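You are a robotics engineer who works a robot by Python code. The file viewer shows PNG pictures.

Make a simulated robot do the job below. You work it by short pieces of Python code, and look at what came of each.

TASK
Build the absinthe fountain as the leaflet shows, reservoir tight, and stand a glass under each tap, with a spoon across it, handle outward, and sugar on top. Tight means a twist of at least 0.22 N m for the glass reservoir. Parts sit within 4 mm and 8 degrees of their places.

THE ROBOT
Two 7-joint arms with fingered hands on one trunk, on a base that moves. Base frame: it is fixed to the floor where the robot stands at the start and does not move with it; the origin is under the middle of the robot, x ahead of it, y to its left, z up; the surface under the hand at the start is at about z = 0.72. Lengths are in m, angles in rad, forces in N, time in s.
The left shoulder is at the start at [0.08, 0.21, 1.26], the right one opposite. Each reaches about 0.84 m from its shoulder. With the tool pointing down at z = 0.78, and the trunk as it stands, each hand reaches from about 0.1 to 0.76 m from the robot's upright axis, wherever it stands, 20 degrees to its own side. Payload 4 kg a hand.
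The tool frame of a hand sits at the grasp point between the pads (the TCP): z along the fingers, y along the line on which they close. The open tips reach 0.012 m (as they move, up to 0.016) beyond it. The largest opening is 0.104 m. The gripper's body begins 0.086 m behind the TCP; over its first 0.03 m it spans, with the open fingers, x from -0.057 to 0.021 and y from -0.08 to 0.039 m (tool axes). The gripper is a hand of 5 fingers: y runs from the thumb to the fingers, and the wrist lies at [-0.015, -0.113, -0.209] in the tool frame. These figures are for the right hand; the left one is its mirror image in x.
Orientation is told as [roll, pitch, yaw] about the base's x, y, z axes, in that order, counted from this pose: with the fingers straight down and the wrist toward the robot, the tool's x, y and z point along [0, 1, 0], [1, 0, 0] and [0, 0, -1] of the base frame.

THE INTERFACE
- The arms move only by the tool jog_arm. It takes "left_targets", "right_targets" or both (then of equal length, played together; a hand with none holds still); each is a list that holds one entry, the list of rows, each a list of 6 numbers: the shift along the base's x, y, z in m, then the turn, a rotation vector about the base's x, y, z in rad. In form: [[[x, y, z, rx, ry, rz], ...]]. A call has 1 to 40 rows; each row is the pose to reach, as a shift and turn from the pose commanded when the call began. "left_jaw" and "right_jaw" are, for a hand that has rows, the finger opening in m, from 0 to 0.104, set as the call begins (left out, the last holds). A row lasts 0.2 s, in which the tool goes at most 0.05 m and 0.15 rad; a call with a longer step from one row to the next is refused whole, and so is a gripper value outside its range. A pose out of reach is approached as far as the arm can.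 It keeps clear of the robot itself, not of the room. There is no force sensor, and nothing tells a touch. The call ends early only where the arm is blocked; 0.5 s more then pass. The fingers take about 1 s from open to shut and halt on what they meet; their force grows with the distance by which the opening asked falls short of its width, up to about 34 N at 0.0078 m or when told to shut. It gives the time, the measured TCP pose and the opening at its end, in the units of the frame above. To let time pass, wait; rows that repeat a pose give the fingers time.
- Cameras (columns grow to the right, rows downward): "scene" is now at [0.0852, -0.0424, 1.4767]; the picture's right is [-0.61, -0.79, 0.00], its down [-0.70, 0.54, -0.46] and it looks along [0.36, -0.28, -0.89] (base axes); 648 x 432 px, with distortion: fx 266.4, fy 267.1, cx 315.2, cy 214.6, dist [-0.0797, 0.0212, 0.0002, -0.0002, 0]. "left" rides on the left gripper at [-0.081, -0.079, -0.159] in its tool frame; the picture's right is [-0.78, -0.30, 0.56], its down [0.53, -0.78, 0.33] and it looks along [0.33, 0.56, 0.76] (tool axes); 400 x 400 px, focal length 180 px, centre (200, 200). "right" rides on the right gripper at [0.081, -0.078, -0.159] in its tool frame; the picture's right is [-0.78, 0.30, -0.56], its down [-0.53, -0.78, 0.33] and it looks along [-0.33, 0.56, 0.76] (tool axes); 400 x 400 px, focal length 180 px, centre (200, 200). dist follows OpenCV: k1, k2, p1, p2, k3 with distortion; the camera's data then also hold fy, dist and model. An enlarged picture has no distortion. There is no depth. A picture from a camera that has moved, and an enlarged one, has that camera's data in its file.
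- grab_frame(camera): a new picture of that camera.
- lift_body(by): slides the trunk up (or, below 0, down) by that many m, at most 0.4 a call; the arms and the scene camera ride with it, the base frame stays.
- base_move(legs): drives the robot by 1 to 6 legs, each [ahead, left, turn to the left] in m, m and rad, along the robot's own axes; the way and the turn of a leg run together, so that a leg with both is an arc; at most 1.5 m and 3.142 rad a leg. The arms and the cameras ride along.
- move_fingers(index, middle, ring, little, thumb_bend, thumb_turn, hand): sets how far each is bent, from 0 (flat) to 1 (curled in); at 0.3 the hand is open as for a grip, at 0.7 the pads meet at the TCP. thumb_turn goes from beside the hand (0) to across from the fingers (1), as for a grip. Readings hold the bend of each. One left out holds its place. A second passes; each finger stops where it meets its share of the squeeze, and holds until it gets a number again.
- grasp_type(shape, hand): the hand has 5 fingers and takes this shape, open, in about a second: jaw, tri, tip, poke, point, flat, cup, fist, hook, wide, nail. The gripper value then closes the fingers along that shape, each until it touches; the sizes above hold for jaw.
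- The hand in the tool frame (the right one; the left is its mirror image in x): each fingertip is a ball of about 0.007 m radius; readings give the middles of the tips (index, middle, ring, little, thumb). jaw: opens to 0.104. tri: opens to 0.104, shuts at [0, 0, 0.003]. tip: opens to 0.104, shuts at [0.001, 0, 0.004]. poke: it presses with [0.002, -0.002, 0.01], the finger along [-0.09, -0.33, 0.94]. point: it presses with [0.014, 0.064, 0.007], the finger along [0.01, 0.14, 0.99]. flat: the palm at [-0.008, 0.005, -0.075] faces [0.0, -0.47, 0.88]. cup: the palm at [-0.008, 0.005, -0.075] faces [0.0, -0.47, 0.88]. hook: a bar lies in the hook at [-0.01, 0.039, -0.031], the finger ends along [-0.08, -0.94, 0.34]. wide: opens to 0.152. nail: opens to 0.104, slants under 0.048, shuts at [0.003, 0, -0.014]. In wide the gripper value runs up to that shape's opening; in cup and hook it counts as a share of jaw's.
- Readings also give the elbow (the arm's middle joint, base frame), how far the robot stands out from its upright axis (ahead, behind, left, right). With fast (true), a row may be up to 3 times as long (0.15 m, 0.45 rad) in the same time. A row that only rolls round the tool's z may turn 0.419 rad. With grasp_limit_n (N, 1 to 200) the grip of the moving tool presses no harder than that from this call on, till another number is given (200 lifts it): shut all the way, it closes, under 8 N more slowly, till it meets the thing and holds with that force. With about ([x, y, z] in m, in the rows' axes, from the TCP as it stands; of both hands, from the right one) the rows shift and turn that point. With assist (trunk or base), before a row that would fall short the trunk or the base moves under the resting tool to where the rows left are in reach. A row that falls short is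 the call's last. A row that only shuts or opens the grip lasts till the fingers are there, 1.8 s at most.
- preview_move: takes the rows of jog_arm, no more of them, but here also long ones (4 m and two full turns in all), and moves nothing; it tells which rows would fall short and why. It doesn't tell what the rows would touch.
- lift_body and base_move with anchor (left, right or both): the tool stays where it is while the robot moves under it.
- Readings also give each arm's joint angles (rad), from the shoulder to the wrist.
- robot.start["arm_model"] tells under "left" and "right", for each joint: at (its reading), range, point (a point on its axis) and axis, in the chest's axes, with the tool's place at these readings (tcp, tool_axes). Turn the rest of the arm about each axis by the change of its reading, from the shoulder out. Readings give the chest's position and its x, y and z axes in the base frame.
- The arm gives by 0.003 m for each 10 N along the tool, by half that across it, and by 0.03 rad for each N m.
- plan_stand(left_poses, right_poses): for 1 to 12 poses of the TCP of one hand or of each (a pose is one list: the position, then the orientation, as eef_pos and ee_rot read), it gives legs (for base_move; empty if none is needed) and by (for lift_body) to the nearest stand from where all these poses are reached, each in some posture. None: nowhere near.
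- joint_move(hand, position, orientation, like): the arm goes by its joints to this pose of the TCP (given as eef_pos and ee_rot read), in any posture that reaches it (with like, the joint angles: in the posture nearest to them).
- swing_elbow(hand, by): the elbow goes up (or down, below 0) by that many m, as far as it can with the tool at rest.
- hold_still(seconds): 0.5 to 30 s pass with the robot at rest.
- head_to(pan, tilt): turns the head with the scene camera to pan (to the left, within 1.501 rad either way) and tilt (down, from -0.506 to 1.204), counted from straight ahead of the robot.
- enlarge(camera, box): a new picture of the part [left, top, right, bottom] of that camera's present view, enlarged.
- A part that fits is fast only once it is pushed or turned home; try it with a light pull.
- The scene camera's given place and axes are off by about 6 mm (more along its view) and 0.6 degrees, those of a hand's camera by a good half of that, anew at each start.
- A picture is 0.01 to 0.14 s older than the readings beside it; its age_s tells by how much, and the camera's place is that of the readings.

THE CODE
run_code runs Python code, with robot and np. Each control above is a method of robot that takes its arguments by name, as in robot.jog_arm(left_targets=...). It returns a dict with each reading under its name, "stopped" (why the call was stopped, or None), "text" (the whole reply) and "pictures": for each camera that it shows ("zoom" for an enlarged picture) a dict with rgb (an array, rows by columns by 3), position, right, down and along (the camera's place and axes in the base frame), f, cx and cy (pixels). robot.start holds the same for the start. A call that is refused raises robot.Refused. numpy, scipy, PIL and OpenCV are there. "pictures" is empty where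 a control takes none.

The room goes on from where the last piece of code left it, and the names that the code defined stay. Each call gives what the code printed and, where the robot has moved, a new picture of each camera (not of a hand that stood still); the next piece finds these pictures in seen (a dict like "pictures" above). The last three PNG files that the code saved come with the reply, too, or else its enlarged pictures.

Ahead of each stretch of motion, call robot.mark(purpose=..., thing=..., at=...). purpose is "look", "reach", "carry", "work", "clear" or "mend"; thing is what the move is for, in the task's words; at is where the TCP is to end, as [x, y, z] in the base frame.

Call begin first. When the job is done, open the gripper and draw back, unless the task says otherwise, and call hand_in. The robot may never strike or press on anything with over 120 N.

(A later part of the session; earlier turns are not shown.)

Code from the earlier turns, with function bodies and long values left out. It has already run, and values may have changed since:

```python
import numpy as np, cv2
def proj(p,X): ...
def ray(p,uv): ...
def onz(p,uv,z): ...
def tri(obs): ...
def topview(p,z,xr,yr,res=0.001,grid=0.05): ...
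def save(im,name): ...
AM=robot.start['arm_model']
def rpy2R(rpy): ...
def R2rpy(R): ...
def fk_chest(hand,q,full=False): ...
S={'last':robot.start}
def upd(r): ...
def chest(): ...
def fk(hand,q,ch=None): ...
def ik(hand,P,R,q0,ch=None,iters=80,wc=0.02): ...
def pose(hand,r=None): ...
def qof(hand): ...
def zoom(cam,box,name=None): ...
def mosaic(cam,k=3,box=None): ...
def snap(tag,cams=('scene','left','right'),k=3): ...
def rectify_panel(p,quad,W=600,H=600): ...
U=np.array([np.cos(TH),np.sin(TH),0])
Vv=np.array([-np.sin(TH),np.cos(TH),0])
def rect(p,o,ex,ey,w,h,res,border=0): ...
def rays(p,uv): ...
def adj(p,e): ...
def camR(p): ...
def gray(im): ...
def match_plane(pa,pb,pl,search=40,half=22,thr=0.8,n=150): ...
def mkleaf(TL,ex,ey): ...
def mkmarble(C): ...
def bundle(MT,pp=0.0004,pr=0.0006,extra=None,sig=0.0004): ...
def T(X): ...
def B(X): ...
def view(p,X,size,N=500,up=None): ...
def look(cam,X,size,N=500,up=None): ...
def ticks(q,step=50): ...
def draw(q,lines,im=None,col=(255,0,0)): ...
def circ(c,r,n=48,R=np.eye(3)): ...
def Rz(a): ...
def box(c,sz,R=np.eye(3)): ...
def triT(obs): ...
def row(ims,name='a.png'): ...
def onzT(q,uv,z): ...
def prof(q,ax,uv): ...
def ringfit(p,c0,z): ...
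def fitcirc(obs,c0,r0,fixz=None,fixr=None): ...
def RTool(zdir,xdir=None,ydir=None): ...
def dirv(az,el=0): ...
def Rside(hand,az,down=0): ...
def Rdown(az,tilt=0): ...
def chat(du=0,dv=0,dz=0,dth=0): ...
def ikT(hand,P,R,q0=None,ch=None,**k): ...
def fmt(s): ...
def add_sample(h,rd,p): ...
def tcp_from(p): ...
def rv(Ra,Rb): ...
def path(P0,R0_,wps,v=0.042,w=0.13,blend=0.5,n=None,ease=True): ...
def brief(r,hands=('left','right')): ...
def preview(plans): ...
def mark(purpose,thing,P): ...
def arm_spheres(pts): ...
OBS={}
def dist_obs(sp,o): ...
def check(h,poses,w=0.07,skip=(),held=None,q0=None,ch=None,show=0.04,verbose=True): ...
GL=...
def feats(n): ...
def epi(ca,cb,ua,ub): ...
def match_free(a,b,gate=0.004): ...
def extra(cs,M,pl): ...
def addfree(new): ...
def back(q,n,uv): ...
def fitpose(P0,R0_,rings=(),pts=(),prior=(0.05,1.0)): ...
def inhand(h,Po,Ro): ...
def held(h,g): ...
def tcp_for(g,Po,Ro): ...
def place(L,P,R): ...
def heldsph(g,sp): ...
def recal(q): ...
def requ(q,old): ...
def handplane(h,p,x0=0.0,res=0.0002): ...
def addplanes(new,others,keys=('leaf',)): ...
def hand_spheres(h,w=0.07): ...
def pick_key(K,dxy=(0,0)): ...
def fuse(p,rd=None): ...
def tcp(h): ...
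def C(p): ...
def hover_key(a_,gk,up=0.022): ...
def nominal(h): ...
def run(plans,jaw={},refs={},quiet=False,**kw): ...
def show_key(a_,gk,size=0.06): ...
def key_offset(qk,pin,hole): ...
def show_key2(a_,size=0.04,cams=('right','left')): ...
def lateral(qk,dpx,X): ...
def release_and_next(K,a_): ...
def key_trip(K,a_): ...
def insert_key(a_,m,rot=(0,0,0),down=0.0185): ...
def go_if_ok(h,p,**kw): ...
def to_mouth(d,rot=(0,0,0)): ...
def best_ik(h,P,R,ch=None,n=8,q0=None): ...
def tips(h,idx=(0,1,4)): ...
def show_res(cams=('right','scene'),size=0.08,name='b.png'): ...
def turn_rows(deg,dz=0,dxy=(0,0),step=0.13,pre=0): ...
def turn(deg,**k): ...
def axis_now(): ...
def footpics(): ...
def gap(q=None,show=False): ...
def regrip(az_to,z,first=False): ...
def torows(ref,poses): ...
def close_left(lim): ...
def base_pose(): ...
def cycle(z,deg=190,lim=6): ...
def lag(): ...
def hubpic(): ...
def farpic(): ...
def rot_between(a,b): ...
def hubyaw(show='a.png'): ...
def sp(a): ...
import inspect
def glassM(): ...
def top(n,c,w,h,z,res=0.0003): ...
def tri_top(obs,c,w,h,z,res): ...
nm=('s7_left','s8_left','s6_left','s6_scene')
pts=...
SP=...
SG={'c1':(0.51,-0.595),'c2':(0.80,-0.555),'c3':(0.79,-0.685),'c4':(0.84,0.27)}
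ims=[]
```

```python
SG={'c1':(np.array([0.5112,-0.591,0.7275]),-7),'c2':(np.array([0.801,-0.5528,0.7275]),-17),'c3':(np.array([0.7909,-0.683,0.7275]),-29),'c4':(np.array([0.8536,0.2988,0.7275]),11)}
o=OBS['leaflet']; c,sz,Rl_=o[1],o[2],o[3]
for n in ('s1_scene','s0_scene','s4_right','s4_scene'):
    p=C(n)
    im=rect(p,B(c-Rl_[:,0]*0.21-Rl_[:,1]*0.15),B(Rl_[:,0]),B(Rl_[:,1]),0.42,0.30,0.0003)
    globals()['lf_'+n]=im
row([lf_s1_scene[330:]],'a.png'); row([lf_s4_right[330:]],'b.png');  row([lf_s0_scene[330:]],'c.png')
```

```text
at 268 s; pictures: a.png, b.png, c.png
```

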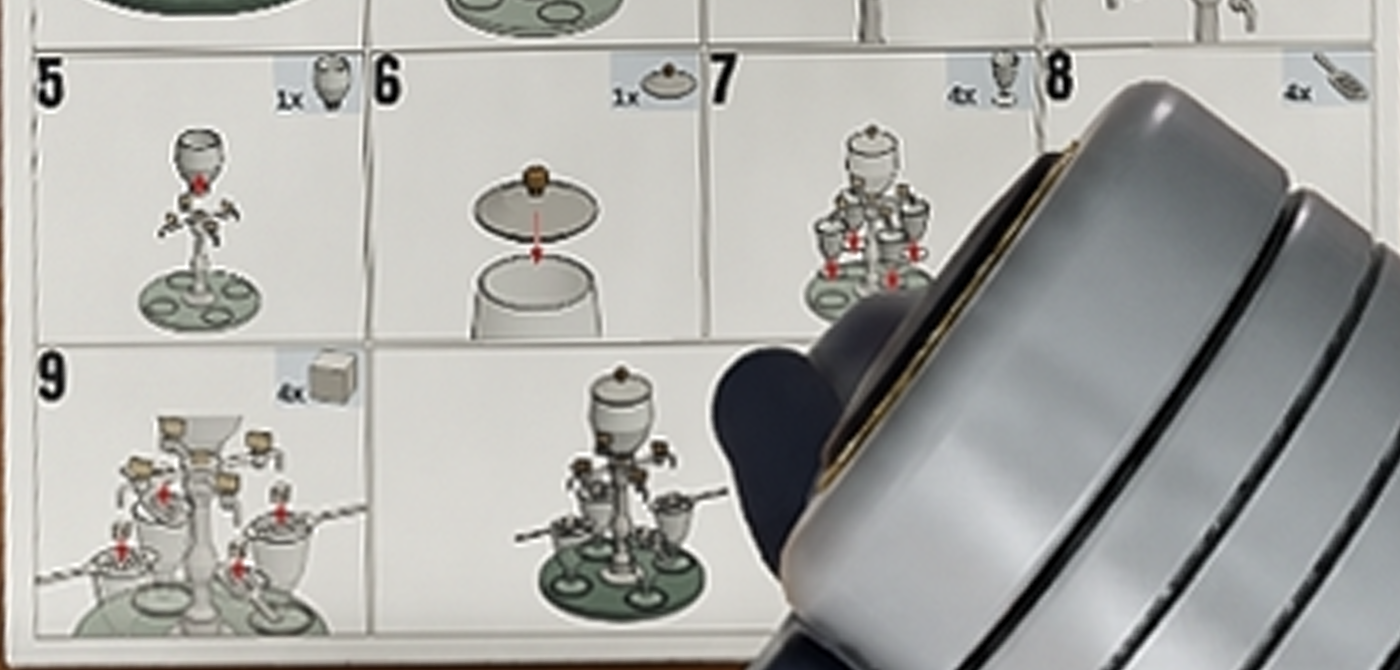

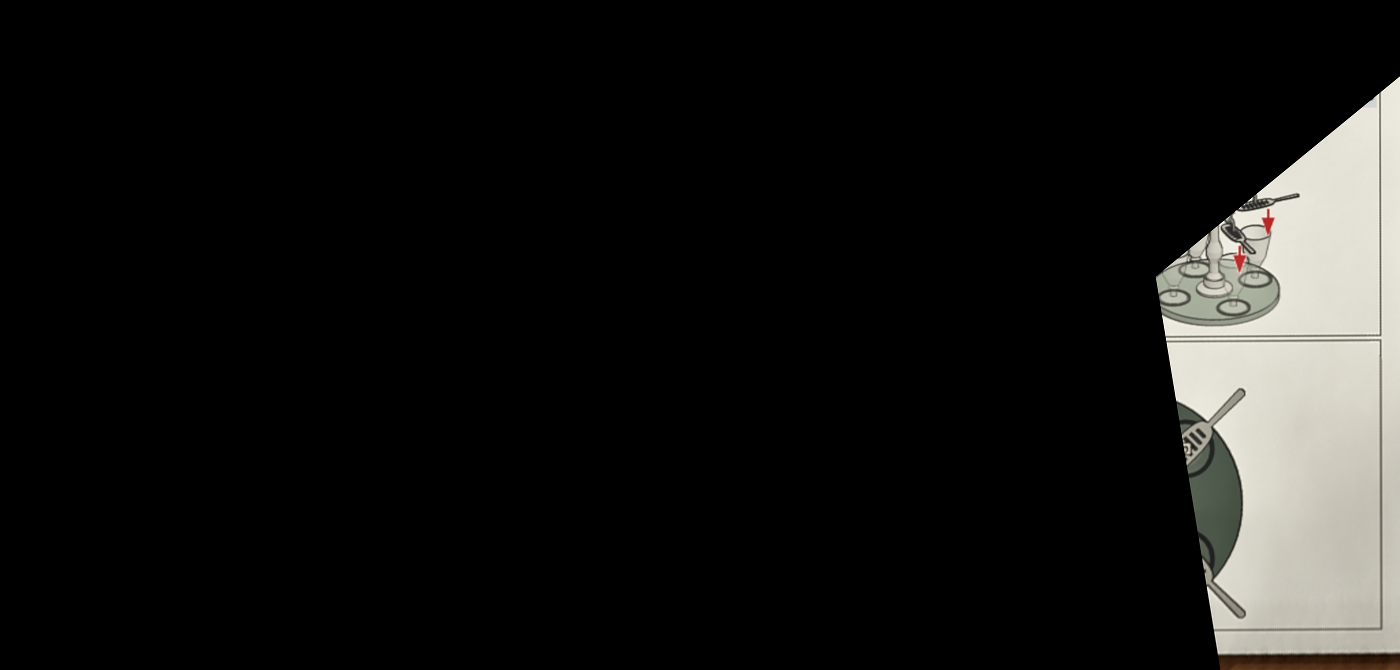

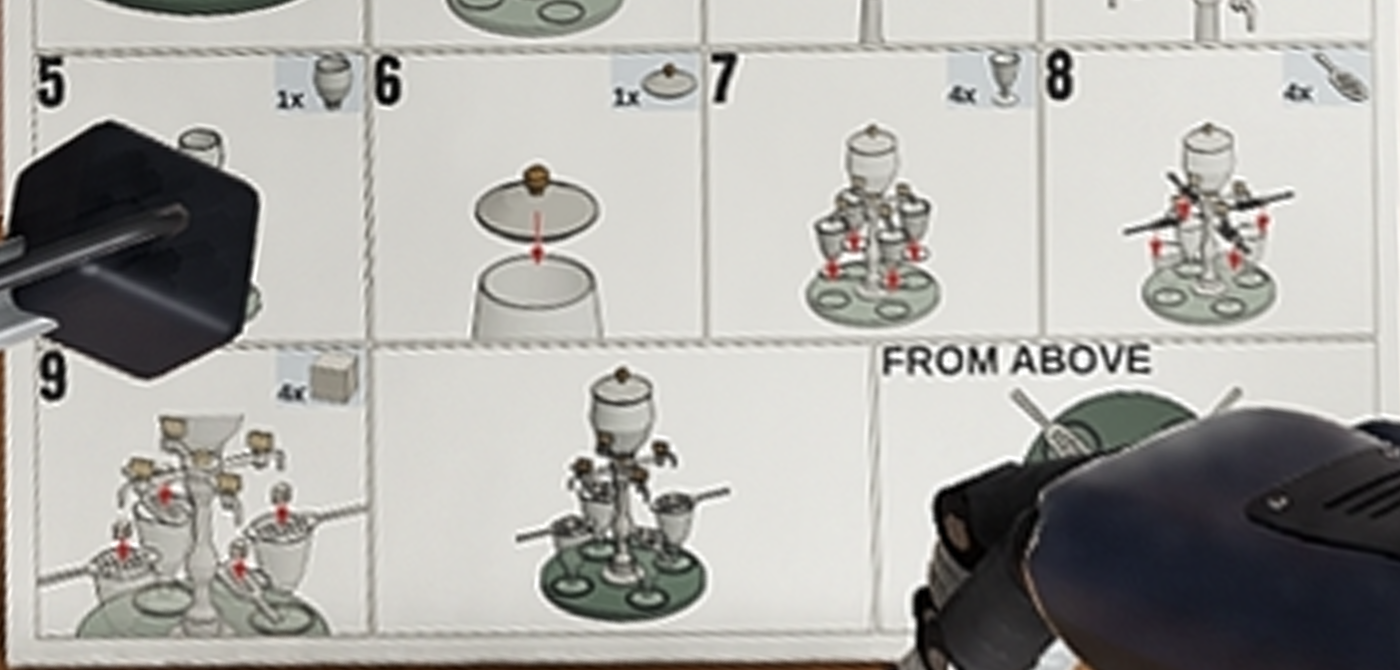

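```python
Xf=c+Rl_[:,0]*(1127*0.0003-0.21)+Rl_[:,1]*((330+503)*0.0003-0.15)
ims=[]
for cam in ('scene','left','right'):
    try:
        q=look(cam,Xf,0.1,700)
        ims.append(rect(q,B(Xf-Rl_[:,0]*0.042-Rl_[:,1]*0.042),B(Rl_[:,0]),B(Rl_[:,1]),0.084,0.084,0.00012))
    except Exception as e: print(cam,e)
row(ims,'a.png')
```

```text
at 268 s; pictures: none, as the robot has not moved
```

```python
print(Xf,[i.shape for i in ims],[i.mean() for i in ims])
row(ims[:2],'d.png')
```

```text
[ 0.7129 -0.3193  0.7642] [(700, 700, 3), (700, 700, 3), (700, 700, 3)] [np.float64(145.17627346938775), np.float64(175.22208231292518), np.float64(69.3165224489796)]
at 268 s; pictures: d.png
```

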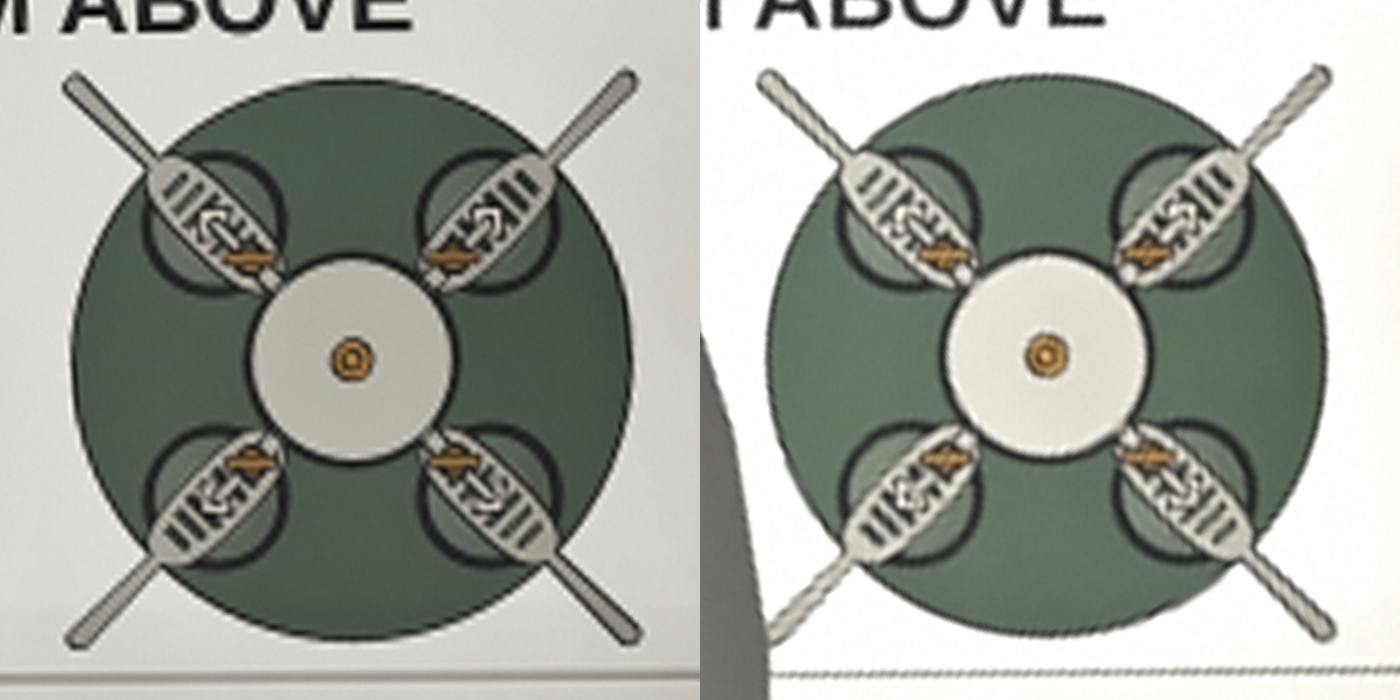

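```python
OBS['res']=('cyl',np.array([0.4846,-0.1655]),0.056,1.03,1.135); OBS['lidtop']=('cyl',np.array([0.4846,-0.1655]),0.015,1.13,1.17)
for k,g in GL.items(): OBS[k]=('cyl',g.copy(),0.037,0.72,0.847)
OBS['spoons']=('box',np.array([0.585,0.165,0.729]),(0.19,0.245,0.019),np.eye(3))
for k,(c_,a_) in SG.items(): OBS[k]=('cyl',c_[:2].copy(),0.011,0.72,0.736)
print(AM['right']['range'], AM['left']['range'])
print(chest(), chat(0,0,-0.2))
RING={a:np.array([0.4848,-0.1652,0.737])+0.105*dirv(a+0.23) for a in (45,135,225,315)}
print(RING)
s=ikT('right',np.array([0.5,-0.3,0.9]),Rside('right',60,25)); print(s.keys())
print({k:v for k,v in OBS.items() if k in('dome','peg','column','hub','arm45','spout45','key45','marble')})
print(S['last']['text'])
```

```text
[[-1.8675, 1.8675], [-1.15192, 2.16421], [-2.56563, 2.56563], [0.03491, 2.56563], [-2.86234, 2.86234], [-2.00713, 2.00713], [-3.00197, 3.00197]] [[-1.8675, 1.8675], [-1.15192, 2.16421], [-2.56563, 2.56563], [0.03491, 2.56563], [-2.86234, 2.86234], [-2.00713, 2.00713], [-3.00197, 3.00197]]
(array([-0.0586, -0.138 ,  1.43  ]), array([[ 0.9072,  0.4206,  0.002 ],
       [-0.4206,  0.9072, -0.0019],
       [-0.0026,  0.0009,  1.    ]])) (array([-0.0586, -0.138 ,  1.23  ]), array([[ 0.9072,  0.4206,  0.002 ],
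       [-0.4206,  0.9072, -0.0019],
       [-0.0026,  0.0009,  1.    ]]))
{45: array([ 0.5587, -0.0907,  0.737 ]), 135: array([ 0.4103, -0.0913,  0.737 ]), 225: array([ 0.4109, -0.2397,  0.737 ]), 315: array([ 0.5593, -0.2391,  0.737 ])}
dict_keys(['q', 'ep', 'er', 'elbow', 'wrist', 'marg', 'pts'])
{'marble': ('cyl', array([ 0.484 , -0.1667,  0.738 ]), 0.155, 0.72, 0.741), 'dome': ('cyl', array([ 0.484 , -0.1667,  0.738 ]), 0.04, 0.72, 0.753), 'peg': ('cyl', array([ 0.484 , -0.1667,  0.738 ]), 0.008, 0.72, 0.77), 'column': ('cyl', array([ 0.4858, -0.1652,  0.7371]), 0.019, 0.75, 0.961), 'hub': ('cyl', array([ 0.4846, -0.1655,  0.9386]), 0.024, 0.94, 0.987), 'arm45': ('cap', array([ 0.4846, -0.1655,  0.966 ]), array([ 0.5588, -0.0913,  0.966 ]), 0.009), 'spout45': ('cap', array([ 0.5588, -0.0913,  0.966 ]), array([ 0.5588, -0.0913,  0.945 ]), 0.004), 'key45': ('box', array([ 0.5394, -0.1101,  0.9835]), (0.008, 0.026, 0.022), array([[1., 0., 0.],
       [0., 1., 0.],
       [0., 0., 1.]]))}
t: 268.0
left_eef_pos: [0.3719, -0.3518, 1.1576]
left_ee_rot: [-0.001, -0.001, -1.043]
left_width: 0.0498
left_shape: tri
left_bend: [0.51, 0.51, 0.96, 0.96, 0.5, 1.0]
left_fingertips: [[-0.0096, 0.0322, 0.0043], [0.0083, 0.0322, 0.0037], [0.0249, -0.0062, -0.0566], [0.0355, -0.0084, -0.0616], [-0.0008, -0.0331, 0.0024]]
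left_joint angles: [-0.859, 0.59, 0.564, 1.747, -0.103, -1.63, -0.37]
left_elbow: [0.1305, -0.1292, 1.1704]
right_eef_pos: [0.3074, -0.5284, 0.9707]
right_ee_rot: [1.222, 0.005, -0.256]
right_width: 0.0269
right_shape: tri
right_bend: [0.59, 0.59, 0.95, 0.96, 0.59, 1.0]
right_fingertips: [[0.0099, 0.0201, 0.0037], [-0.0088, 0.0213, 0.0039], [-0.025, -0.0071, -0.055], [-0.0362, -0.0088, -0.0619], [-0.0007, -0.0222, 0.0019]]
right_joint angles: [0.166, 0.815, 1.805, 0.55, -0.199, -1.681, -1.044]
right_elbow: [0.118, -0.4695, 1.2273]
left joints allow a turn about the tool's z of: [3.142, -3.316]
trunk travel left (down, up): [-0.805, 0.035]
robot x, y, heading: [-0.0601, -0.1327, -0.43]
stands out: [0.565, 0.27, 0.3, 0.474]
chest position: [-0.0586, -0.138, 1.43]
chest axes: [[0.9072, -0.4206, -0.0026], [0.4206, 0.9072, 0.0009], [0.002, -0.0019, 1.0]]
head pan, tilt: [0.0, 1.002]
at 268 s; pictures: none, as the robot has not moved
```

```python
def clear_at(h,P,R,s,w=0.085,skip=(),heldsp=None):
    hs=hand_spheres(h,w)
    if heldsp is not None: hs=np.vstack([hs,heldsp])
    sp=np.c_[P+hs[:,:3]@R.T,hs[:,3]]
    ar=np.array(arm_spheres(s['pts']))
    sp=np.vstack([sp,ar]); out=[]
    for k,o in OBS.items():
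        if k in skip: continue
        d=dist_obs(sp,o); out.append((float(np.min(d)),k,int(np.argmin(d))))
    out.sort(); return out
s=ikT('right',np.array([0.5,-0.3,0.9]),Rside('right',60,25)); print(np.array(arm_spheres(s['pts'])).round(3)); print(np.round([T(x) for x in s['pts']],3))
print(dist_obs(np.array([[0.5,0,0.8,0.01],[0.5,0,0.9,0.01]]),OBS['table']))
```

```text
[[ 0.304 -0.413  0.975  0.068]
 [ 0.111 -0.26   1.148  0.068]
 [ 0.159 -0.298  1.105  0.055]
 [ 0.089 -0.334  1.359  0.06 ]
 [ 0.208 -0.336  1.061  0.055]
 [ 0.096 -0.309  1.289  0.06 ]
 [ 0.256 -0.375  1.018  0.055]
 [ 0.104 -0.285  1.218  0.06 ]]
[[ 0.224 -0.292  1.5  ]
 [ 0.223 -0.292  1.43 ]
 [ 0.225 -0.264  1.345]
 [ 0.21  -0.19   1.148]
 [ 0.293 -0.215  1.102]
 [ 0.448 -0.249  0.975]
 [ 0.495 -0.202  0.951]]
[0.07 0.17]
at 268 s; pictures: none, as the robot has not moved
```

```python
HG=0.103
def gpose(h,base,az,dn,hg=HG):
    R=Rside(h,az,dn); return np.array([base[0],base[1],(base[2] if len(base)>2 else 0.7195)+hg])-0.0035*R[:,2],R
def scan(h,base,azs,dns,ch,skip=(),w=0.088,q0=None):
    for dn in dns:
        ln='  dn%d:'%dn
        for az in azs:
            P,R=gpose(h,base,az,dn); s=best_ik(h,P,R,ch,n=4,q0=q0)
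            if s is None: ln+=' | %d X'%az; continue
            c=clear_at(h,P,R,s,w,skip)[0]
            ln+=' | %d m%.2f q6 %.1f q4 %.1f %s %.0f'%(az,s['marg'],s['q'][5],s['q'][3],c[1],c[0]*1e3)
        print(ln)
for dz in (-0.2,-0.3):
    ch=chat(0,0,dz); print('dz',dz)
    print('g3'); scan('right',GL['g3'],(0,20,45,70),(25,40),ch,skip=('g3',))
    print('FL'); scan('right',RING[135],(10,20,30,45),(25,40),ch,skip=('g3',))
    print('g1'); scan('right',GL['g1'],(30,45,70,90),(25,40),ch,skip=('g3','g1'))
    print('FR'); scan('right',RING[225],(30,45,70,90),(25,40),ch,skip=('g3','g1'))
    print('g2'); scan('right',GL['g2'],(45,70,90,105),(25,40),ch,skip=('g3','g1','g2'))
    print('BR'); scan('right',RING[315],(45,70,90,105),(25,40),ch,skip=('g3','g1','g2'))
    print('g4'); scan('left',GL['g4'],(20,0,-20,-45),(25,40),ch,skip=('g4',))
    print('BL'); scan('left',RING[45],(-45,-70,-90,-105),(25,40),ch,skip=('g4',))
```

```text
dz -0.2
g3
  dn25: | 0 X | 20 X | 45 m0.82 q6 -1.2 q4 1.5 table 76 | 70 m0.06 q6 -1.9 q4 1.2 rack 75
  dn40: | 0 X | 20 m0.22 q6 0.5 q4 1.9 g1 69 | 45 m0.40 q6 -1.6 q4 1.7 table 88 | 70 m0.34 q6 -1.7 q4 1.4 table 88
FL
  dn25: | 10 m0.02 q6 -1.0 q4 1.2 column 41 | 20 m0.06 q6 -1.2 q4 1.3 column 34 | 30 m0.02 q6 -0.6 q4 1.4 column 30 | 45 m0.02 q6 -0.6 q4 1.6 column 24
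  dn40: | 10 m0.05 q6 0.8 q4 1.3 column 39 | 20 m0.06 q6 0.6 q4 1.4 column 33 | 30 m0.02 q6 -0.5 q4 1.5 column 29 | 45 m0.67 q6 -1.1 q4 1.7 column 24
g1
  dn25: | 30 X | 45 m0.11 q6 -1.4 q4 1.7 g2 54 | 70 m0.54 q6 -1.5 q4 1.4 g2 39 | 90 m0.29 q6 -1.7 q4 1.2 g2 32
  dn40: | 30 m0.05 q6 -0.9 q4 1.9 g2 65 | 45 m0.17 q6 -1.3 q4 1.8 g2 52 | 70 m0.55 q6 -1.5 q4 1.6 g2 38 | 90 m0.46 q6 -1.5 q4 1.4 g2 32
FR
  dn25: | 30 X | 45 m0.53 q6 -0.1 q4 1.8 marble 72 | 70 m0.73 q6 -0.6 q4 1.8 column 66 | 90 m0.37 q6 -1.6 q4 1.6 column 48
  dn40: | 30 m0.08 q6 -0.1 q4 1.9 spout225 57 | 45 m0.02 q6 -0.6 q4 1.9 spout225 57 | 70 m0.10 q6 -1.3 q4 1.9 spout225 58 | 90 m0.40 q6 -1.6 q4 1.8 column 46
g2
  dn25: | 45 m0.79 q6 -0.9 q4 1.4 table 76 | 70 m0.60 q6 -1.4 q4 1.1 table 76 | 90 m0.43 q6 -1.6 q4 0.6 table 76 | 105 X
  dn40: | 45 m1.02 q6 -0.7 q4 1.5 table 88 | 70 m0.67 q6 -1.3 q4 1.2 table 88 | 90 m0.44 q6 -1.6 q4 0.9 arm225 84 | 105 m0.52 q6 -1.4 q4 0.6 table 88
BR
  dn25: | 45 m0.46 q6 -0.6 q4 1.5 arm225 -7 | 70 m0.84 q6 -1.1 q4 1.4 column 34 | 90 m0.80 q6 -1.2 q4 1.1 column 50 | 105 m0.64 q6 -1.4 q4 0.8 column 63
  dn40: | 45 m0.52 q6 -0.5 q4 1.6 spout225 -12 | 70 m0.79 q6 -1.0 q4 1.5 key225 25 | 90 m0.71 q6 -1.3 q4 1.3 column 50 | 105 m0.45 q6 -1.6 q4 1.1 arm225 46
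g4
  dn25: | 20 X | 0 m0.33 q6 0.3 q4 0.4 spoons 61 | -20 m0.40 q6 -0.2 q4 0.4 spoons 64 | -45 X
  dn40: | 20 X | 0 m0.38 q6 0.3 q4 0.4 spoons 74 | -20 m0.49 q6 -0.2 q4 0.5 spoons 77 | -45 m0.06 q6 -0.5 q4 0.1 spoons 83
BL
  dn25: | -45 m0.90 q6 -0.3 q4 1.5 arm135 -6 | -70 m1.17 q6 -0.6 q4 1.4 column 35 | -90 m0.91 q6 -1.1 q4 1.2 column 50 | -105 m0.57 q6 -1.4 q4 0.9 column 63
  dn40: | -45 m1.00 q6 -0.7 q4 1.6 spout135 -10 | -70 m1.05 q6 -0.7 q4 1.5 key135 26 | -90 m0.88 q6 -1.1 q4 1.3 column 50 | -105 m0.64 q6 -1.4 q4 1.1 spout45 58
dz -0.3
g3
  dn25: | 0 X | 20 m0.08 q6 -1.6 q4 2.1 g1 69 | 45 m0.30 q6 -1.7 q4 1.8 table 76 | 70 m0.56 q6 -1.3 q4 1.5 rack 75
  dn40: | 0 m0.10 q6 -0.8 q4 2.3 g1 54 | 20 m0.22 q6 -1.5 q4 2.2 arm225 54 | 45 m0.34 q6 -1.7 q4 2.0 table 88 | 70 m0.17 q6 -1.8 q4 1.7 table 88
FL
  dn25: | 10 m0.39 q6 1.2 q4 1.5 column 41 | 20 m0.48 q6 1.1 q4 1.6 column 34 | 30 m0.02 q6 -0.6 q4 1.7 column 30 | 45 m0.06 q6 -0.6 q4 1.9 column 24
  dn40: | 10 m0.03 q6 0.8 q4 1.5 column 39 | 20 m0.03 q6 0.6 q4 1.6 column 33 | 30 m0.04 q6 0.4 q4 1.8 column 29 | 45 m0.02 q6 -0.2 q4 1.9 column 24
g1
  dn25: | 30 m0.05 q6 -1.2 q4 2.1 g2 67 | 45 m0.22 q6 -1.5 q4 2.0 g2 54 | 70 m0.56 q6 -1.4 q4 1.7 g2 39 | 90 m0.08 q6 -1.9 q4 1.5 g2 32
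  dn40: | 30 m0.23 q6 -1.0 q4 2.2 g2 65 | 45 m0.44 q6 -0.9 q4 2.1 g2 52 | 70 m0.54 q6 -1.5 q4 1.9 g2 38 | 90 m0.46 q6 -1.2 q4 1.7 g2 32
FR
  dn25: | 30 m0.11 q6 -0.1 q4 2.1 marble 72 | 45 X | 70 m0.18 q6 -1.6 q4 2.1 column 66 | 90 m0.31 q6 -1.7 q4 1.9 column 48
  dn40: | 30 m0.14 q6 -0.4 q4 2.2 spout225 57 | 45 m0.31 q6 -0.8 q4 2.3 spout225 57 | 70 m0.32 q6 -1.5 q4 2.2 spout225 58 | 90 m0.34 q6 -1.7 q4 2.1 column 46
g2
  dn25: | 45 m0.81 q6 -1.1 q4 1.7 table 76 | 70 m0.51 q6 -1.5 q4 1.4 table 76 | 90 m0.19 q6 -1.8 q4 1.0 arm225 60 | 105 m0.17 q6 -1.8 q4 0.6 table 76
  dn40: | 45 m0.80 q6 -1.1 q4 1.8 arm225 79 | 70 m0.51 q6 -1.5 q4 1.5 table 88 | 90 m0.63 q6 -1.4 q4 1.2 table 88 | 105 m0.33 q6 -1.7 q4 0.9 table 88
BR
  dn25: | 45 m0.52 q6 -0.7 q4 1.8 arm225 -7 | 70 m0.82 q6 -1.2 q4 1.7 column 34 | 90 m0.52 q6 -1.5 q4 1.4 column 50 | 105 m0.42 q6 -1.6 q4 1.1 column 63
  dn40: | 45 m0.58 q6 -0.7 q4 1.8 spout225 -12 | 70 m0.81 q6 -1.2 q4 1.8 key225 25 | 90 m0.60 q6 -1.4 q4 1.5 column 50 | 105 m0.27 q6 -1.7 q4 1.3 arm225 6
g4
  dn25: | 20 m0.46 q6 0.7 q4 0.5 arm135 29 | 0 m0.80 q6 0.1 q4 0.8 arm135 22 | -20 m0.84 q6 -0.4 q4 0.9 spoons 64 | -45 m0.50 q6 -0.8 q4 0.5 spoons 69
  dn40: | 20 m0.39 q6 0.8 q4 0.4 arm135 44 | 0 m0.76 q6 -0.6 q4 0.8 arm135 59 | -20 m0.84 q6 -0.5 q4 0.9 arm135 54 | -45 m0.60 q6 -0.8 q4 0.6 spoons 83
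BL
  dn25: | -45 m0.78 q6 -0.6 q4 1.8 arm135 -6 | -70 m0.88 q6 -0.8 q4 1.7 column 35 | -90 m0.68 q6 -1.3 q4 1.4 column 50 | -105 m0.53 q6 -1.5 q4 1.2 column 63
  dn40: | -45 m0.75 q6 -1.0 q4 1.8 spout135 -10 | -70 m0.81 q6 -1.0 q4 1.8 key135 26 | -90 m0.68 q6 -1.3 q4 1.6 column 50 | -105 m0.52 q6 -1.5 q4 1.3 spout45 58
at 268 s; pictures: none, as the robot has not moved
```

```python
OBS0=dict(OBS)
def with_glasses():
    for k in GL: OBS.pop(k,None)
    for a in RING: OBS['G%d'%a]=('cyl',RING[a][:2].copy(),0.037,0.737,0.864)
with_glasses()
DG=0.068
def spose(h,c,az,typ='A'):
    azh=az+(-90 if (h=='left')==(typ=='A') else 90)
    return np.array(c)+DG*dirv(az)+[0,0,0.002],Rdown(azh)
def ev(h,P,R,ch,skip=(),w=0.03,n=5):
    s=best_ik(h,P,R,ch,n=n)
    if s is None: return 'X'
    c=clear_at(h,P,R,s,w,skip)[0]
    return 'm%.2f q4=%.1f q6=%.1f %s %.0f'%(s['marg'],s['q'][3],s['q'][5],c[1],c[0]*1e3)
for du,dv,dz in [(0,0,-0.2),(0,0,-0.3),(0,0.25,-0.25),(0,0.32,-0.25),(0,0.32,-0.33),(0,0.40,-0.25),(0.05,0.32,-0.25)]:
    ch=chat(du,dv,dz); print('stand',du,dv,dz)
    sk=('table','spoons')
    print('  R pick',[ev('right',*spose('right',SP[k][0],0),ch,sk) for k in SP])
    print('  R place',[(a,ev('right',*spose('right',RING[a]+[0,0,0.13],a),ch,('G%d'%a,))) for a in (315,225)])
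    print('  L pick',[ev('left',*spose('left',SP[k][0],0),ch,sk) for k in SP])
    print('  L place',[(a,ev('left',*spose('left',RING[a]+[0,0,0.13],a),ch,('G%d'%a,))) for a in (45,135)])
OBS.clear(); OBS.update(OBS0)
```

```text
stand 0 0 -0.2
  R pick ['X', 'X', 'X', 'X']
  R place [(315, 'm0.66 q4=1.2 q6=-1.3 res 25'), (225, 'm0.53 q4=2.0 q6=-1.4 res 34')]
  L pick ['X', 'X', 'X', 'X']
  L place [(45, 'm0.65 q4=1.2 q6=-1.4 res 35'), (135, 'm0.12 q4=2.0 q6=-1.9 res 34')]
stand 0 0 -0.3
  R pick ['X', 'X', 'X', 'X']
  R place [(315, 'm0.54 q4=1.3 q6=-1.5 res 14'), (225, 'm0.23 q4=2.2 q6=-1.8 res 34')]
  L pick ['X', 'X', 'X', 'X']
  L place [(45, 'm0.47 q4=1.3 q6=-1.5 key135 31'), (135, 'm0.18 q4=2.1 q6=-1.8 res 34')]
stand 0 0.25 -0.25
  R pick ['X', 'X', 'X', 'X']
  R place [(315, 'm0.45 q4=0.8 q6=-1.6 res -36'), (225, 'm0.39 q4=2.2 q6=-1.2 res 34')]
  L pick ['X', 'X', 'X', 'X']
  L place [(45, 'm0.78 q4=0.8 q6=-1.2 res 35'), (135, 'm0.25 q4=1.2 q6=-1.8 res 34')]
stand 0 0.32 -0.25
  R pick ['X', 'X', 'X', 'X']
  R place [(315, 'm0.39 q4=0.4 q6=-1.6 res -5'), (225, 'm0.53 q4=2.0 q6=-1.3 res 34')]
  L pick ['X', 'X', 'X', 'X']
  L place [(45, 'm0.46 q4=0.5 q6=-1.0 res 35'), (135, 'm0.30 q4=0.8 q6=-1.7 res 34')]
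stand 0 0.32 -0.33
  R pick ['X', 'm0.11 q4=0.1 q6=-1.3 arm135 79', 'm0.28 q4=0.3 q6=-1.4 arm45 57', 'm0.27 q4=0.3 q6=-1.5 arm135 -18']
  R place [(315, 'm0.38 q4=0.5 q6=-1.6 res -31'), (225, 'm0.46 q4=2.1 q6=-1.3 res 34')]
  L pick ['m0.35 q4=0.4 q6=-1.5 table2 159', 'm0.28 q4=0.3 q6=-1.4 leaflet 145', 'm0.08 q4=0.1 q6=-1.3 leaflet 93', 'X']
  L place [(45, 'm0.54 q4=0.6 q6=-1.2 res 35'), (135, 'm0.28 q4=0.9 q6=-1.7 res 34')]
stand 0 0.4 -0.25
  R pick ['X', 'X', 'X', 'X']
  R place [(315, 'X'), (225, 'm0.75 q4=1.8 q6=-1.2 res 34')]
  L pick ['X', 'X', 'X', 'X']
  L place [(45, 'X'), (135, 'X')]
stand 0.05 0.32 -0.25
  R pick ['m0.21 q4=0.2 q6=-1.2 arm135 109', 'm0.42 q4=0.5 q6=-1.3 leaflet 91', 'm0.52 q4=0.6 q6=-1.4 arm45 53', 'm0.52 q4=0.6 q6=-1.5 arm45 16']
  R place [(315, 'm0.55 q4=0.8 q6=-1.5 res 34'), (225, 'm0.41 q4=2.2 q6=-1.5 res 34')]
  L pick ['m0.56 q4=0.6 q6=-1.4 table2 159', 'm0.52 q4=0.6 q6=-1.4 leaflet 145', 'm0.40 q4=0.4 q6=-1.3 leaflet 93', 'm0.10 q4=0.1 q6=-1.1 leaflet 45']
  L place [(45, 'm0.79 q4=0.8 q6=-1.0 res 35'), (135, 'm0.21 q4=0.9 q6=-1.8 res 34')]
at 268 s; pictures: none, as the robot has not moved
```

```python
ims=[]
import cv2
for n in ('s0_left','s0_right','s1_left','s1_right','s2_left','s3_left','s4_left','s4_right','s8_right','s8_left'):
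    p=C(n); ims.append(cv2.resize(p['rgb'],(400,400),interpolation=cv2.INTER_AREA))
row([np.vstack([np.hstack(ims[:5]),np.hstack(ims[5:])])],'e.png')
print(robot.start['text'] if 'text' in robot.start else robot.start.keys())
```

```text
t: 0.0
left_eef_pos: [0.4205, -0.0817, 1.0295]
left_ee_rot: [0.0, 0.001, 0.001]
left_width: 0.104
left_shape: jaw
left_bend: [0.3, 0.3, 0.3, 0.3, 0.3, 0.97]
left_fingertips: [[-0.0068, 0.0586, 0.0036], [0.0115, 0.0591, 0.0031], [0.0287, 0.0603, 0.0004], [0.0428, 0.0575, -0.0192], [-0.0001, -0.0588, 0.0027]]
left_joint angles: [-0.742, 0.649, -0.188, 1.74, -0.412, -1.93, 0.681]
left_elbow: [0.2041, 0.1032, 1.0085]
right_eef_pos: [0.3034, -0.3532, 0.9808]
right_ee_rot: [-0.002, 0.002, 0.001]
right_width: 0.1037
right_shape: jaw
right_bend: [0.3, 0.3, 0.3, 0.3, 0.3, 0.97]
right_fingertips: [[0.0057, 0.0575, 0.0027], [-0.0109, 0.0594, 0.0042], [-0.0278, 0.0586, 0.0], [-0.0429, 0.0573, -0.0195], [-0.0001, -0.0589, 0.0032]]
right_joint angles: [-0.161, 0.154, 1.189, 2.32, 0.447, -1.988, -0.782]
right_elbow: [0.1157, -0.186, 0.9633]
trunk travel left (down, up): [-0.635, 0.205]
robot x, y, heading: [-0.0024, 0.002, -0.001]
stands out: [0.496, 0.27, 0.3, 0.418]
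chest position: [0.0018, -0.0017, 1.2597]
chest axes: [[1.0, 0.0, -0.0017], [0.0, 1.0, 0.001], [0.0017, -0.001, 1.0]]
head pan, tilt: [-0.661, 1.089]
at 268 s; pictures: e.png
```

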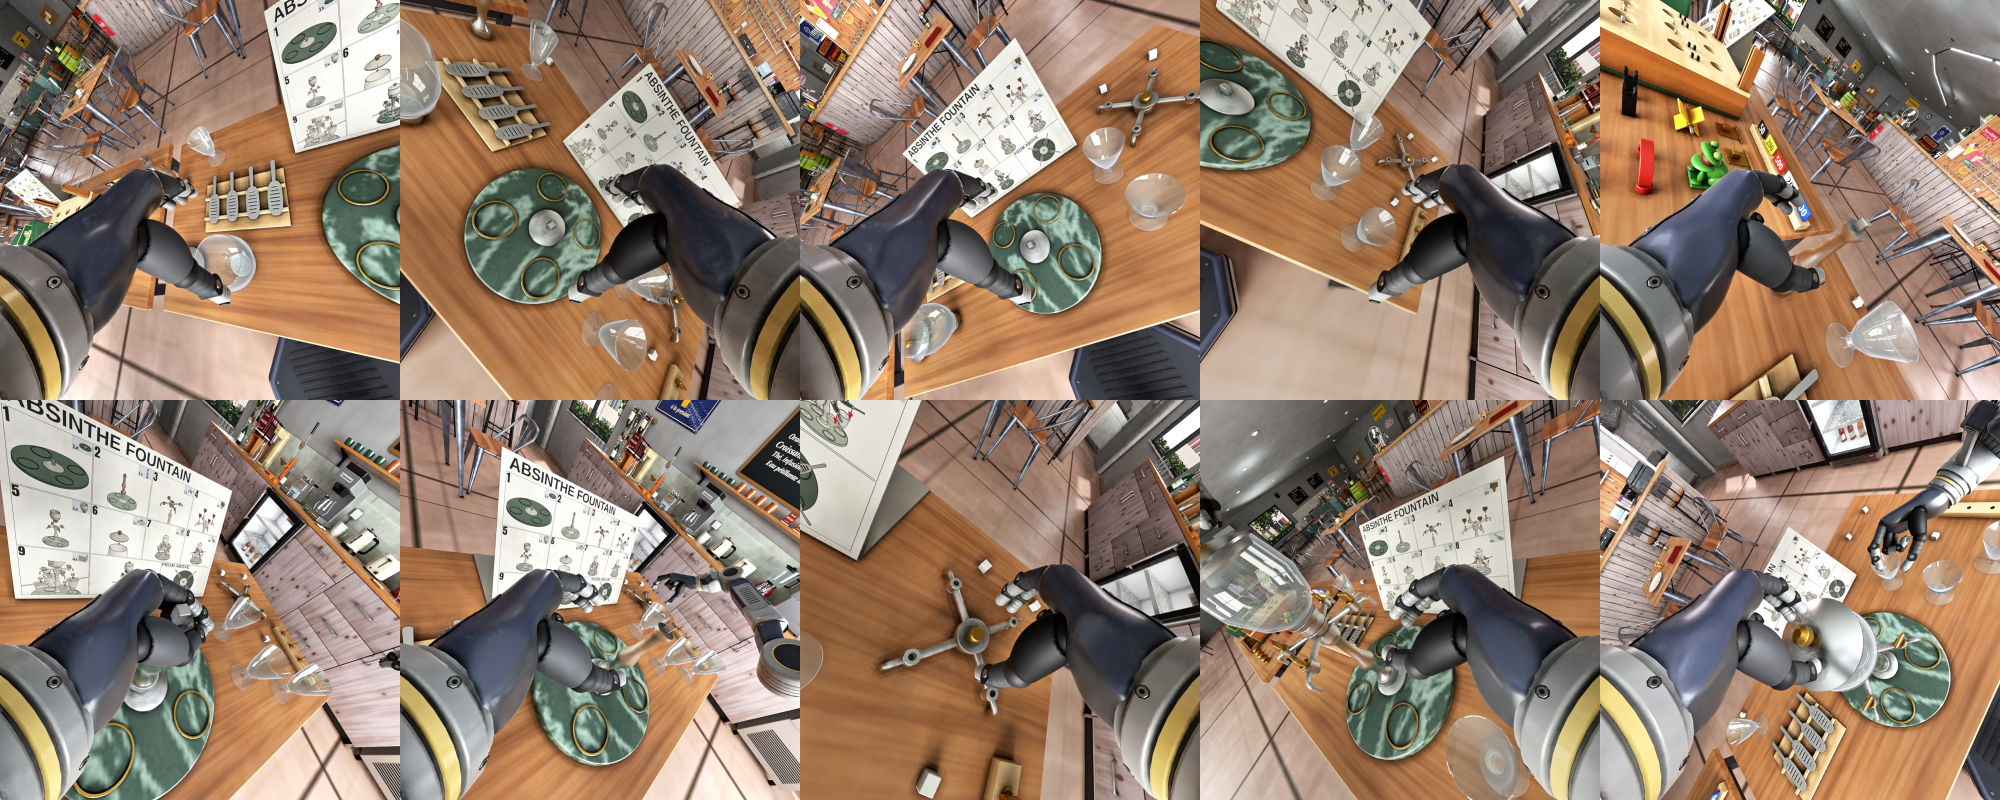

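```python
p=C('s6_scene'); print(T(p['position']))
p2=C('s1_scene'); p3=C('s0_scene')
def topg(p,c,w,h,z,res):
    im=np.ascontiguousarray(top(p,c,w,h,z,res))
    for u in np.arange(np.ceil((c[0]-h/2)*10)/10,c[0]+h/2,0.1):
        y=int((c[0]+h/2-u)/res); cv2.line(im,(0,y),(im.shape[1],y),(0,255,255),1); cv2.putText(im,'%.1f'%u,(2,y-2),0,0.45,(0,0,255),1)
    for v in np.arange(np.ceil((c[1]-w/2)*10)/10,c[1]+w/2,0.1):
        x=int((c[1]+w/2-v)/res); cv2.line(im,(x,0),(x,im.shape[0]),(0,255,255),1); cv2.putText(im,'%.1f'%v,(x+2,12),0,0.45,(0,0,255),1)
    return im
row([np.vstack([topg(pp,(0.25,-0.05),1.7,0.6,0.0,0.0012) for pp in (p,p2,p3)])],'e.png')
```

```text
[ 0.1091 -0.1502  1.6482]
at 268 s; pictures: e.png
```

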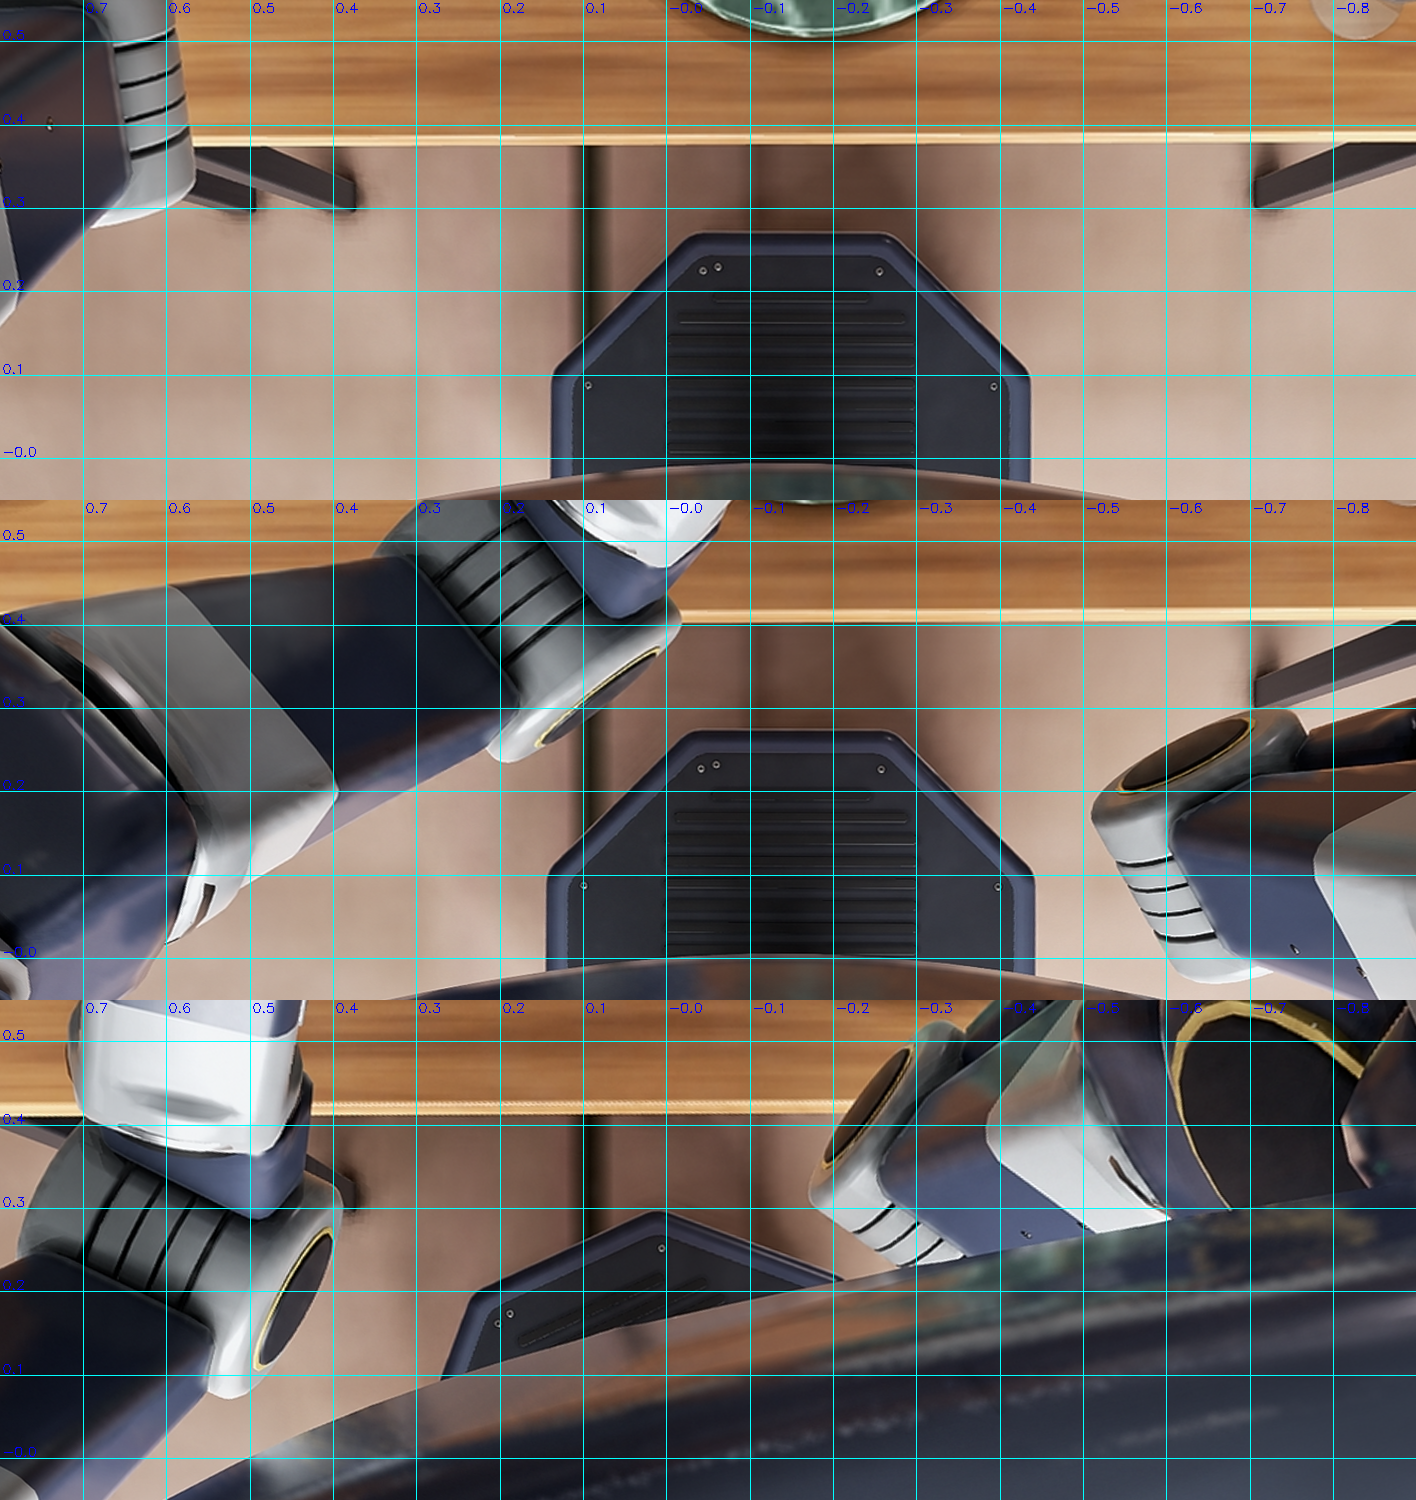

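```python
with_glasses()
def cpose(h,c,az,dn=50):
    R=Rside(h,az,dn); return np.array(c)+[0,0,0.002]-0.0035*R[:,2],R
for du,dv,dz in [(0.06,0.30,-0.3),(0.08,0.28,-0.25),(0.08,0.28,-0.32),(0.10,0.26,-0.2),(0.10,0.26,-0.28)]:
    ch=chat(du,dv,dz); print('stand',du,dv,dz)
    sk=('table','spoons')
    print('  R pick',[ev('right',*spose('right',SP[k][0],0),ch,sk) for k in ('s1','s2')])
    print('  R place',[(a,ev('right',*spose('right',RING[a]+[0,0,0.13],a),ch,('G%d'%a,))) for a in (315,225)])
    print('  L pick',[ev('left',*spose('left',SP[k][0],0),ch,sk) for k in ('s3','s4')])
    print('  L place',[(a,ev('left',*spose('left',RING[a]+[0,0,0.13],a),ch,('G%d'%a,))) for a in (45,135)])
    print('  c4',ev('left',*cpose('left',SG['c4'][0],11,45),ch,('table','c4')),' BL',ev('left',*cpose('left',RING[45]+[0,0,0.138],-90,45),ch,('G45',)),' g4',ev('left',*gpose('left',GL['g4'],-20,30),ch,(),0.088),' gBL',ev('left',*gpose('left',RING[45],-80,30),ch,('G45',),0.088))
OBS.clear(); OBS.update(OBS0)
```

```text
stand 0.06 0.3 -0.3
  R pick ['m0.47 q4=0.5 q6=-1.3 arm135 103', 'm0.61 q4=0.7 q6=-1.4 G135 22']
  R place [(315, 'm0.49 q4=1.0 q6=-1.5 res 34'), (225, 'm0.28 q4=2.3 q6=-1.4 res 34')]
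  L pick ['m0.63 q4=0.7 q6=-1.4 leaflet 93', 'm0.55 q4=0.6 q6=-1.4 leaflet 45']
  L place [(45, 'm0.73 q4=1.0 q6=-1.3 res 35'), (135, 'm0.11 q4=1.1 q6=-1.8 res 34')]
  c4 X  BL m0.87 q4=1.4 q6=-1.0 spout45 38  g4 m0.85 q4=1.2 q6=-0.4 spoons 68  gBL m1.00 q4=1.4 q6=-0.6 column 42
stand 0.08 0.28 -0.25
  R pick ['m0.38 q4=0.4 q6=-1.2 arm135 118', 'm0.58 q4=0.6 q6=-1.3 leaflet 91']
  R place [(315, 'm0.53 q4=1.1 q6=-1.5 res 34'), (225, 'm0.25 q4=2.3 q6=-1.4 res 34')]
  L pick ['m0.61 q4=0.8 q6=-1.4 leaflet 93', 'm0.59 q4=0.6 q6=-1.4 leaflet 45']
  L place [(45, 'm0.86 q4=1.1 q6=-1.1 res 35'), (135, 'm0.10 q4=1.2 q6=-1.9 res 34')]
  c4 X  BL m1.08 q4=1.4 q6=-0.9 spout45 38  g4 m0.78 q4=1.2 q6=-0.7 spoons 68  gBL m1.19 q4=1.4 q6=-0.6 column 42
stand 0.08 0.28 -0.32
  R pick ['m0.62 q4=0.7 q6=-1.4 leaflet 123', 'm0.53 q4=0.8 q6=-1.5 leaflet 91']
  R place [(315, 'm0.28 q4=1.1 q6=-1.7 res -79'), (225, 'm0.17 q4=2.4 q6=-1.4 res 34')]
  L pick ['m0.51 q4=0.9 q6=-1.5 leaflet 93', 'm0.53 q4=0.8 q6=-1.5 leaflet 45']
  L place [(45, 'm0.69 q4=1.2 q6=-1.3 res 35'), (135, 'm0.03 q4=1.2 q6=-1.9 res 34')]
  c4 X  BL m0.87 q4=1.5 q6=-1.1 spout45 38  g4 m0.90 q4=1.4 q6=-0.6 spoons 68  gBL m0.76 q4=1.5 q6=-0.7 column 42
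stand 0.1 0.26 -0.2
  R pick ['m0.18 q4=0.2 q6=-1.0 arm135 87', 'm0.47 q4=0.5 q6=-1.0 key135 -24']
  R place [(315, 'm0.38 q4=1.2 q6=-1.6 arm225 13'), (225, 'm0.28 q4=2.3 q6=-1.3 res 34')]
  L pick ['m0.66 q4=0.7 q6=-1.3 leaflet 93', 'm0.59 q4=0.6 q6=-1.3 leaflet 45']
  L place [(45, 'm0.81 q4=1.2 q6=-1.2 res 35'), (135, 'm0.05 q4=1.2 q6=-2.0 res 34')]
  c4 X  BL m0.82 q4=1.5 q6=-0.8 spout45 38  g4 m0.69 q4=1.1 q6=0.1 spoons 68  gBL m0.95 q4=1.3 q6=-0.4 column 42
stand 0.1 0.26 -0.28
  R pick ['m0.59 q4=0.6 q6=-1.3 arm135 34', 'm0.58 q4=0.8 q6=-1.4 leaflet 91']
  R place [(315, 'm0.32 q4=1.3 q6=-1.7 res -61'), (225, 'm0.12 q4=2.4 q6=-1.4 res 34')]
  L pick ['m0.52 q4=1.0 q6=-1.5 leaflet 93', 'm0.62 q4=0.9 q6=-1.4 leaflet 45']
  L place [(45, 'm0.60 q4=1.3 q6=-1.4 res 35'), (135, 'm0.02 q4=1.3 q6=-2.0 res 34')]
  c4 X  BL m0.95 q4=1.6 q6=-1.1 spout45 38  g4 m0.73 q4=1.4 q6=-0.4 spoons 68  gBL m0.87 q4=1.6 q6=-0.6 column 42
at 268 s; pictures: none, as the robot has not moved
```

```python
HG=0.100; DN=30
GSP=[[0.025*np.cos(a),0.025*np.sin(a),0.115,0.012] for a in np.arange(0,6.28,0.52)]+[[0.027*np.cos(a),0.027*np.sin(a),0.004,0.005] for a in np.arange(0,6.28,0.52)]+[[0,0,0.08,0.028],[0,0,0.05,0.02]]
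def g_inhand(P,R,base):
    return (R.T@(np.array(base)-P),R.T@np.eye(3))
ch=chat(0,0,-0.2)
# arms first, at the present trunk height
PL,RL=tcp('left'); PR,RR=tcp('right')
RLw=Rside('left',-92,25); PLw=np.array([0.50,0.11,0.95])
pl=path(PL,RL,[(PL+[0,0,0.035],RL),(np.array([0.49,-0.04,1.20]),None),(PLw+[0,0,0.2],RLw)],v=0.04)
check('left',pl,w=0.05,skip=('lidtop',))
Pg3,Rg3=gpose('right',GL['g3'],50,DN,HG); Pp3=Pg3-0.085*Rg3[:,2]
pr=path(PR,RR,[(Pp3+[0,0,0.2],Rg3)],v=0.04,n=len(pl))
sR=check('right',pr,w=0.095)
print(type(sR), sR if not isinstance(sR,(list,dict)) else (sR.keys() if isinstance(sR,dict) else len(sR)))
print(Pp3)
preview({'left':pl,'right':pr})
```

```text
left 16 rows; ik err 0.000 max dq 0.18 marg 0.09 | end q=[ 0.83  0.44 -0.21  1.33  1.32 -1.59 -0.08] ep=0.000 er=0.00 marg=0.42 elbow=[0.15 0.14 1.15] wrist=[0.39 0.31 1.22]
   near: ['res/hand 21mm r0 s16']
right 16 rows; ik err 0.000 max dq 0.21 marg 0.21 | end q=[ 0.89  0.1   0.66  1.51  1.1  -1.7  -0.37] ep=0.000 er=0.00 marg=0.31 elbow=[ 0.1  -0.36  1.13] wrist=[ 0.11 -0.66  1.16]
   near: []
<class 'numpy.ndarray'> [ 0.8918  0.1047  0.6552  1.5054  1.0959 -1.7021 -0.3723]
[ 0.3135 -0.5916  0.8638]
16 rows: every row is in reach
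left fingertips at the last pose, as now bent (base frame): [[0.525, -0.131, 1.157], [0.529, -0.124, 1.141], [0.522, -0.052, 1.151], [0.525, -0.042, 1.144], [0.469, -0.097, 1.149]]
right fingertips at the last pose, as now bent (base frame): [[0.056, -0.682, 1.07], [0.048, -0.686, 1.055], [-0.018, -0.686, 1.069], [-0.029, -0.69, 1.063], [0.032, -0.646, 1.062]]
at 268 s; pictures: scene
```

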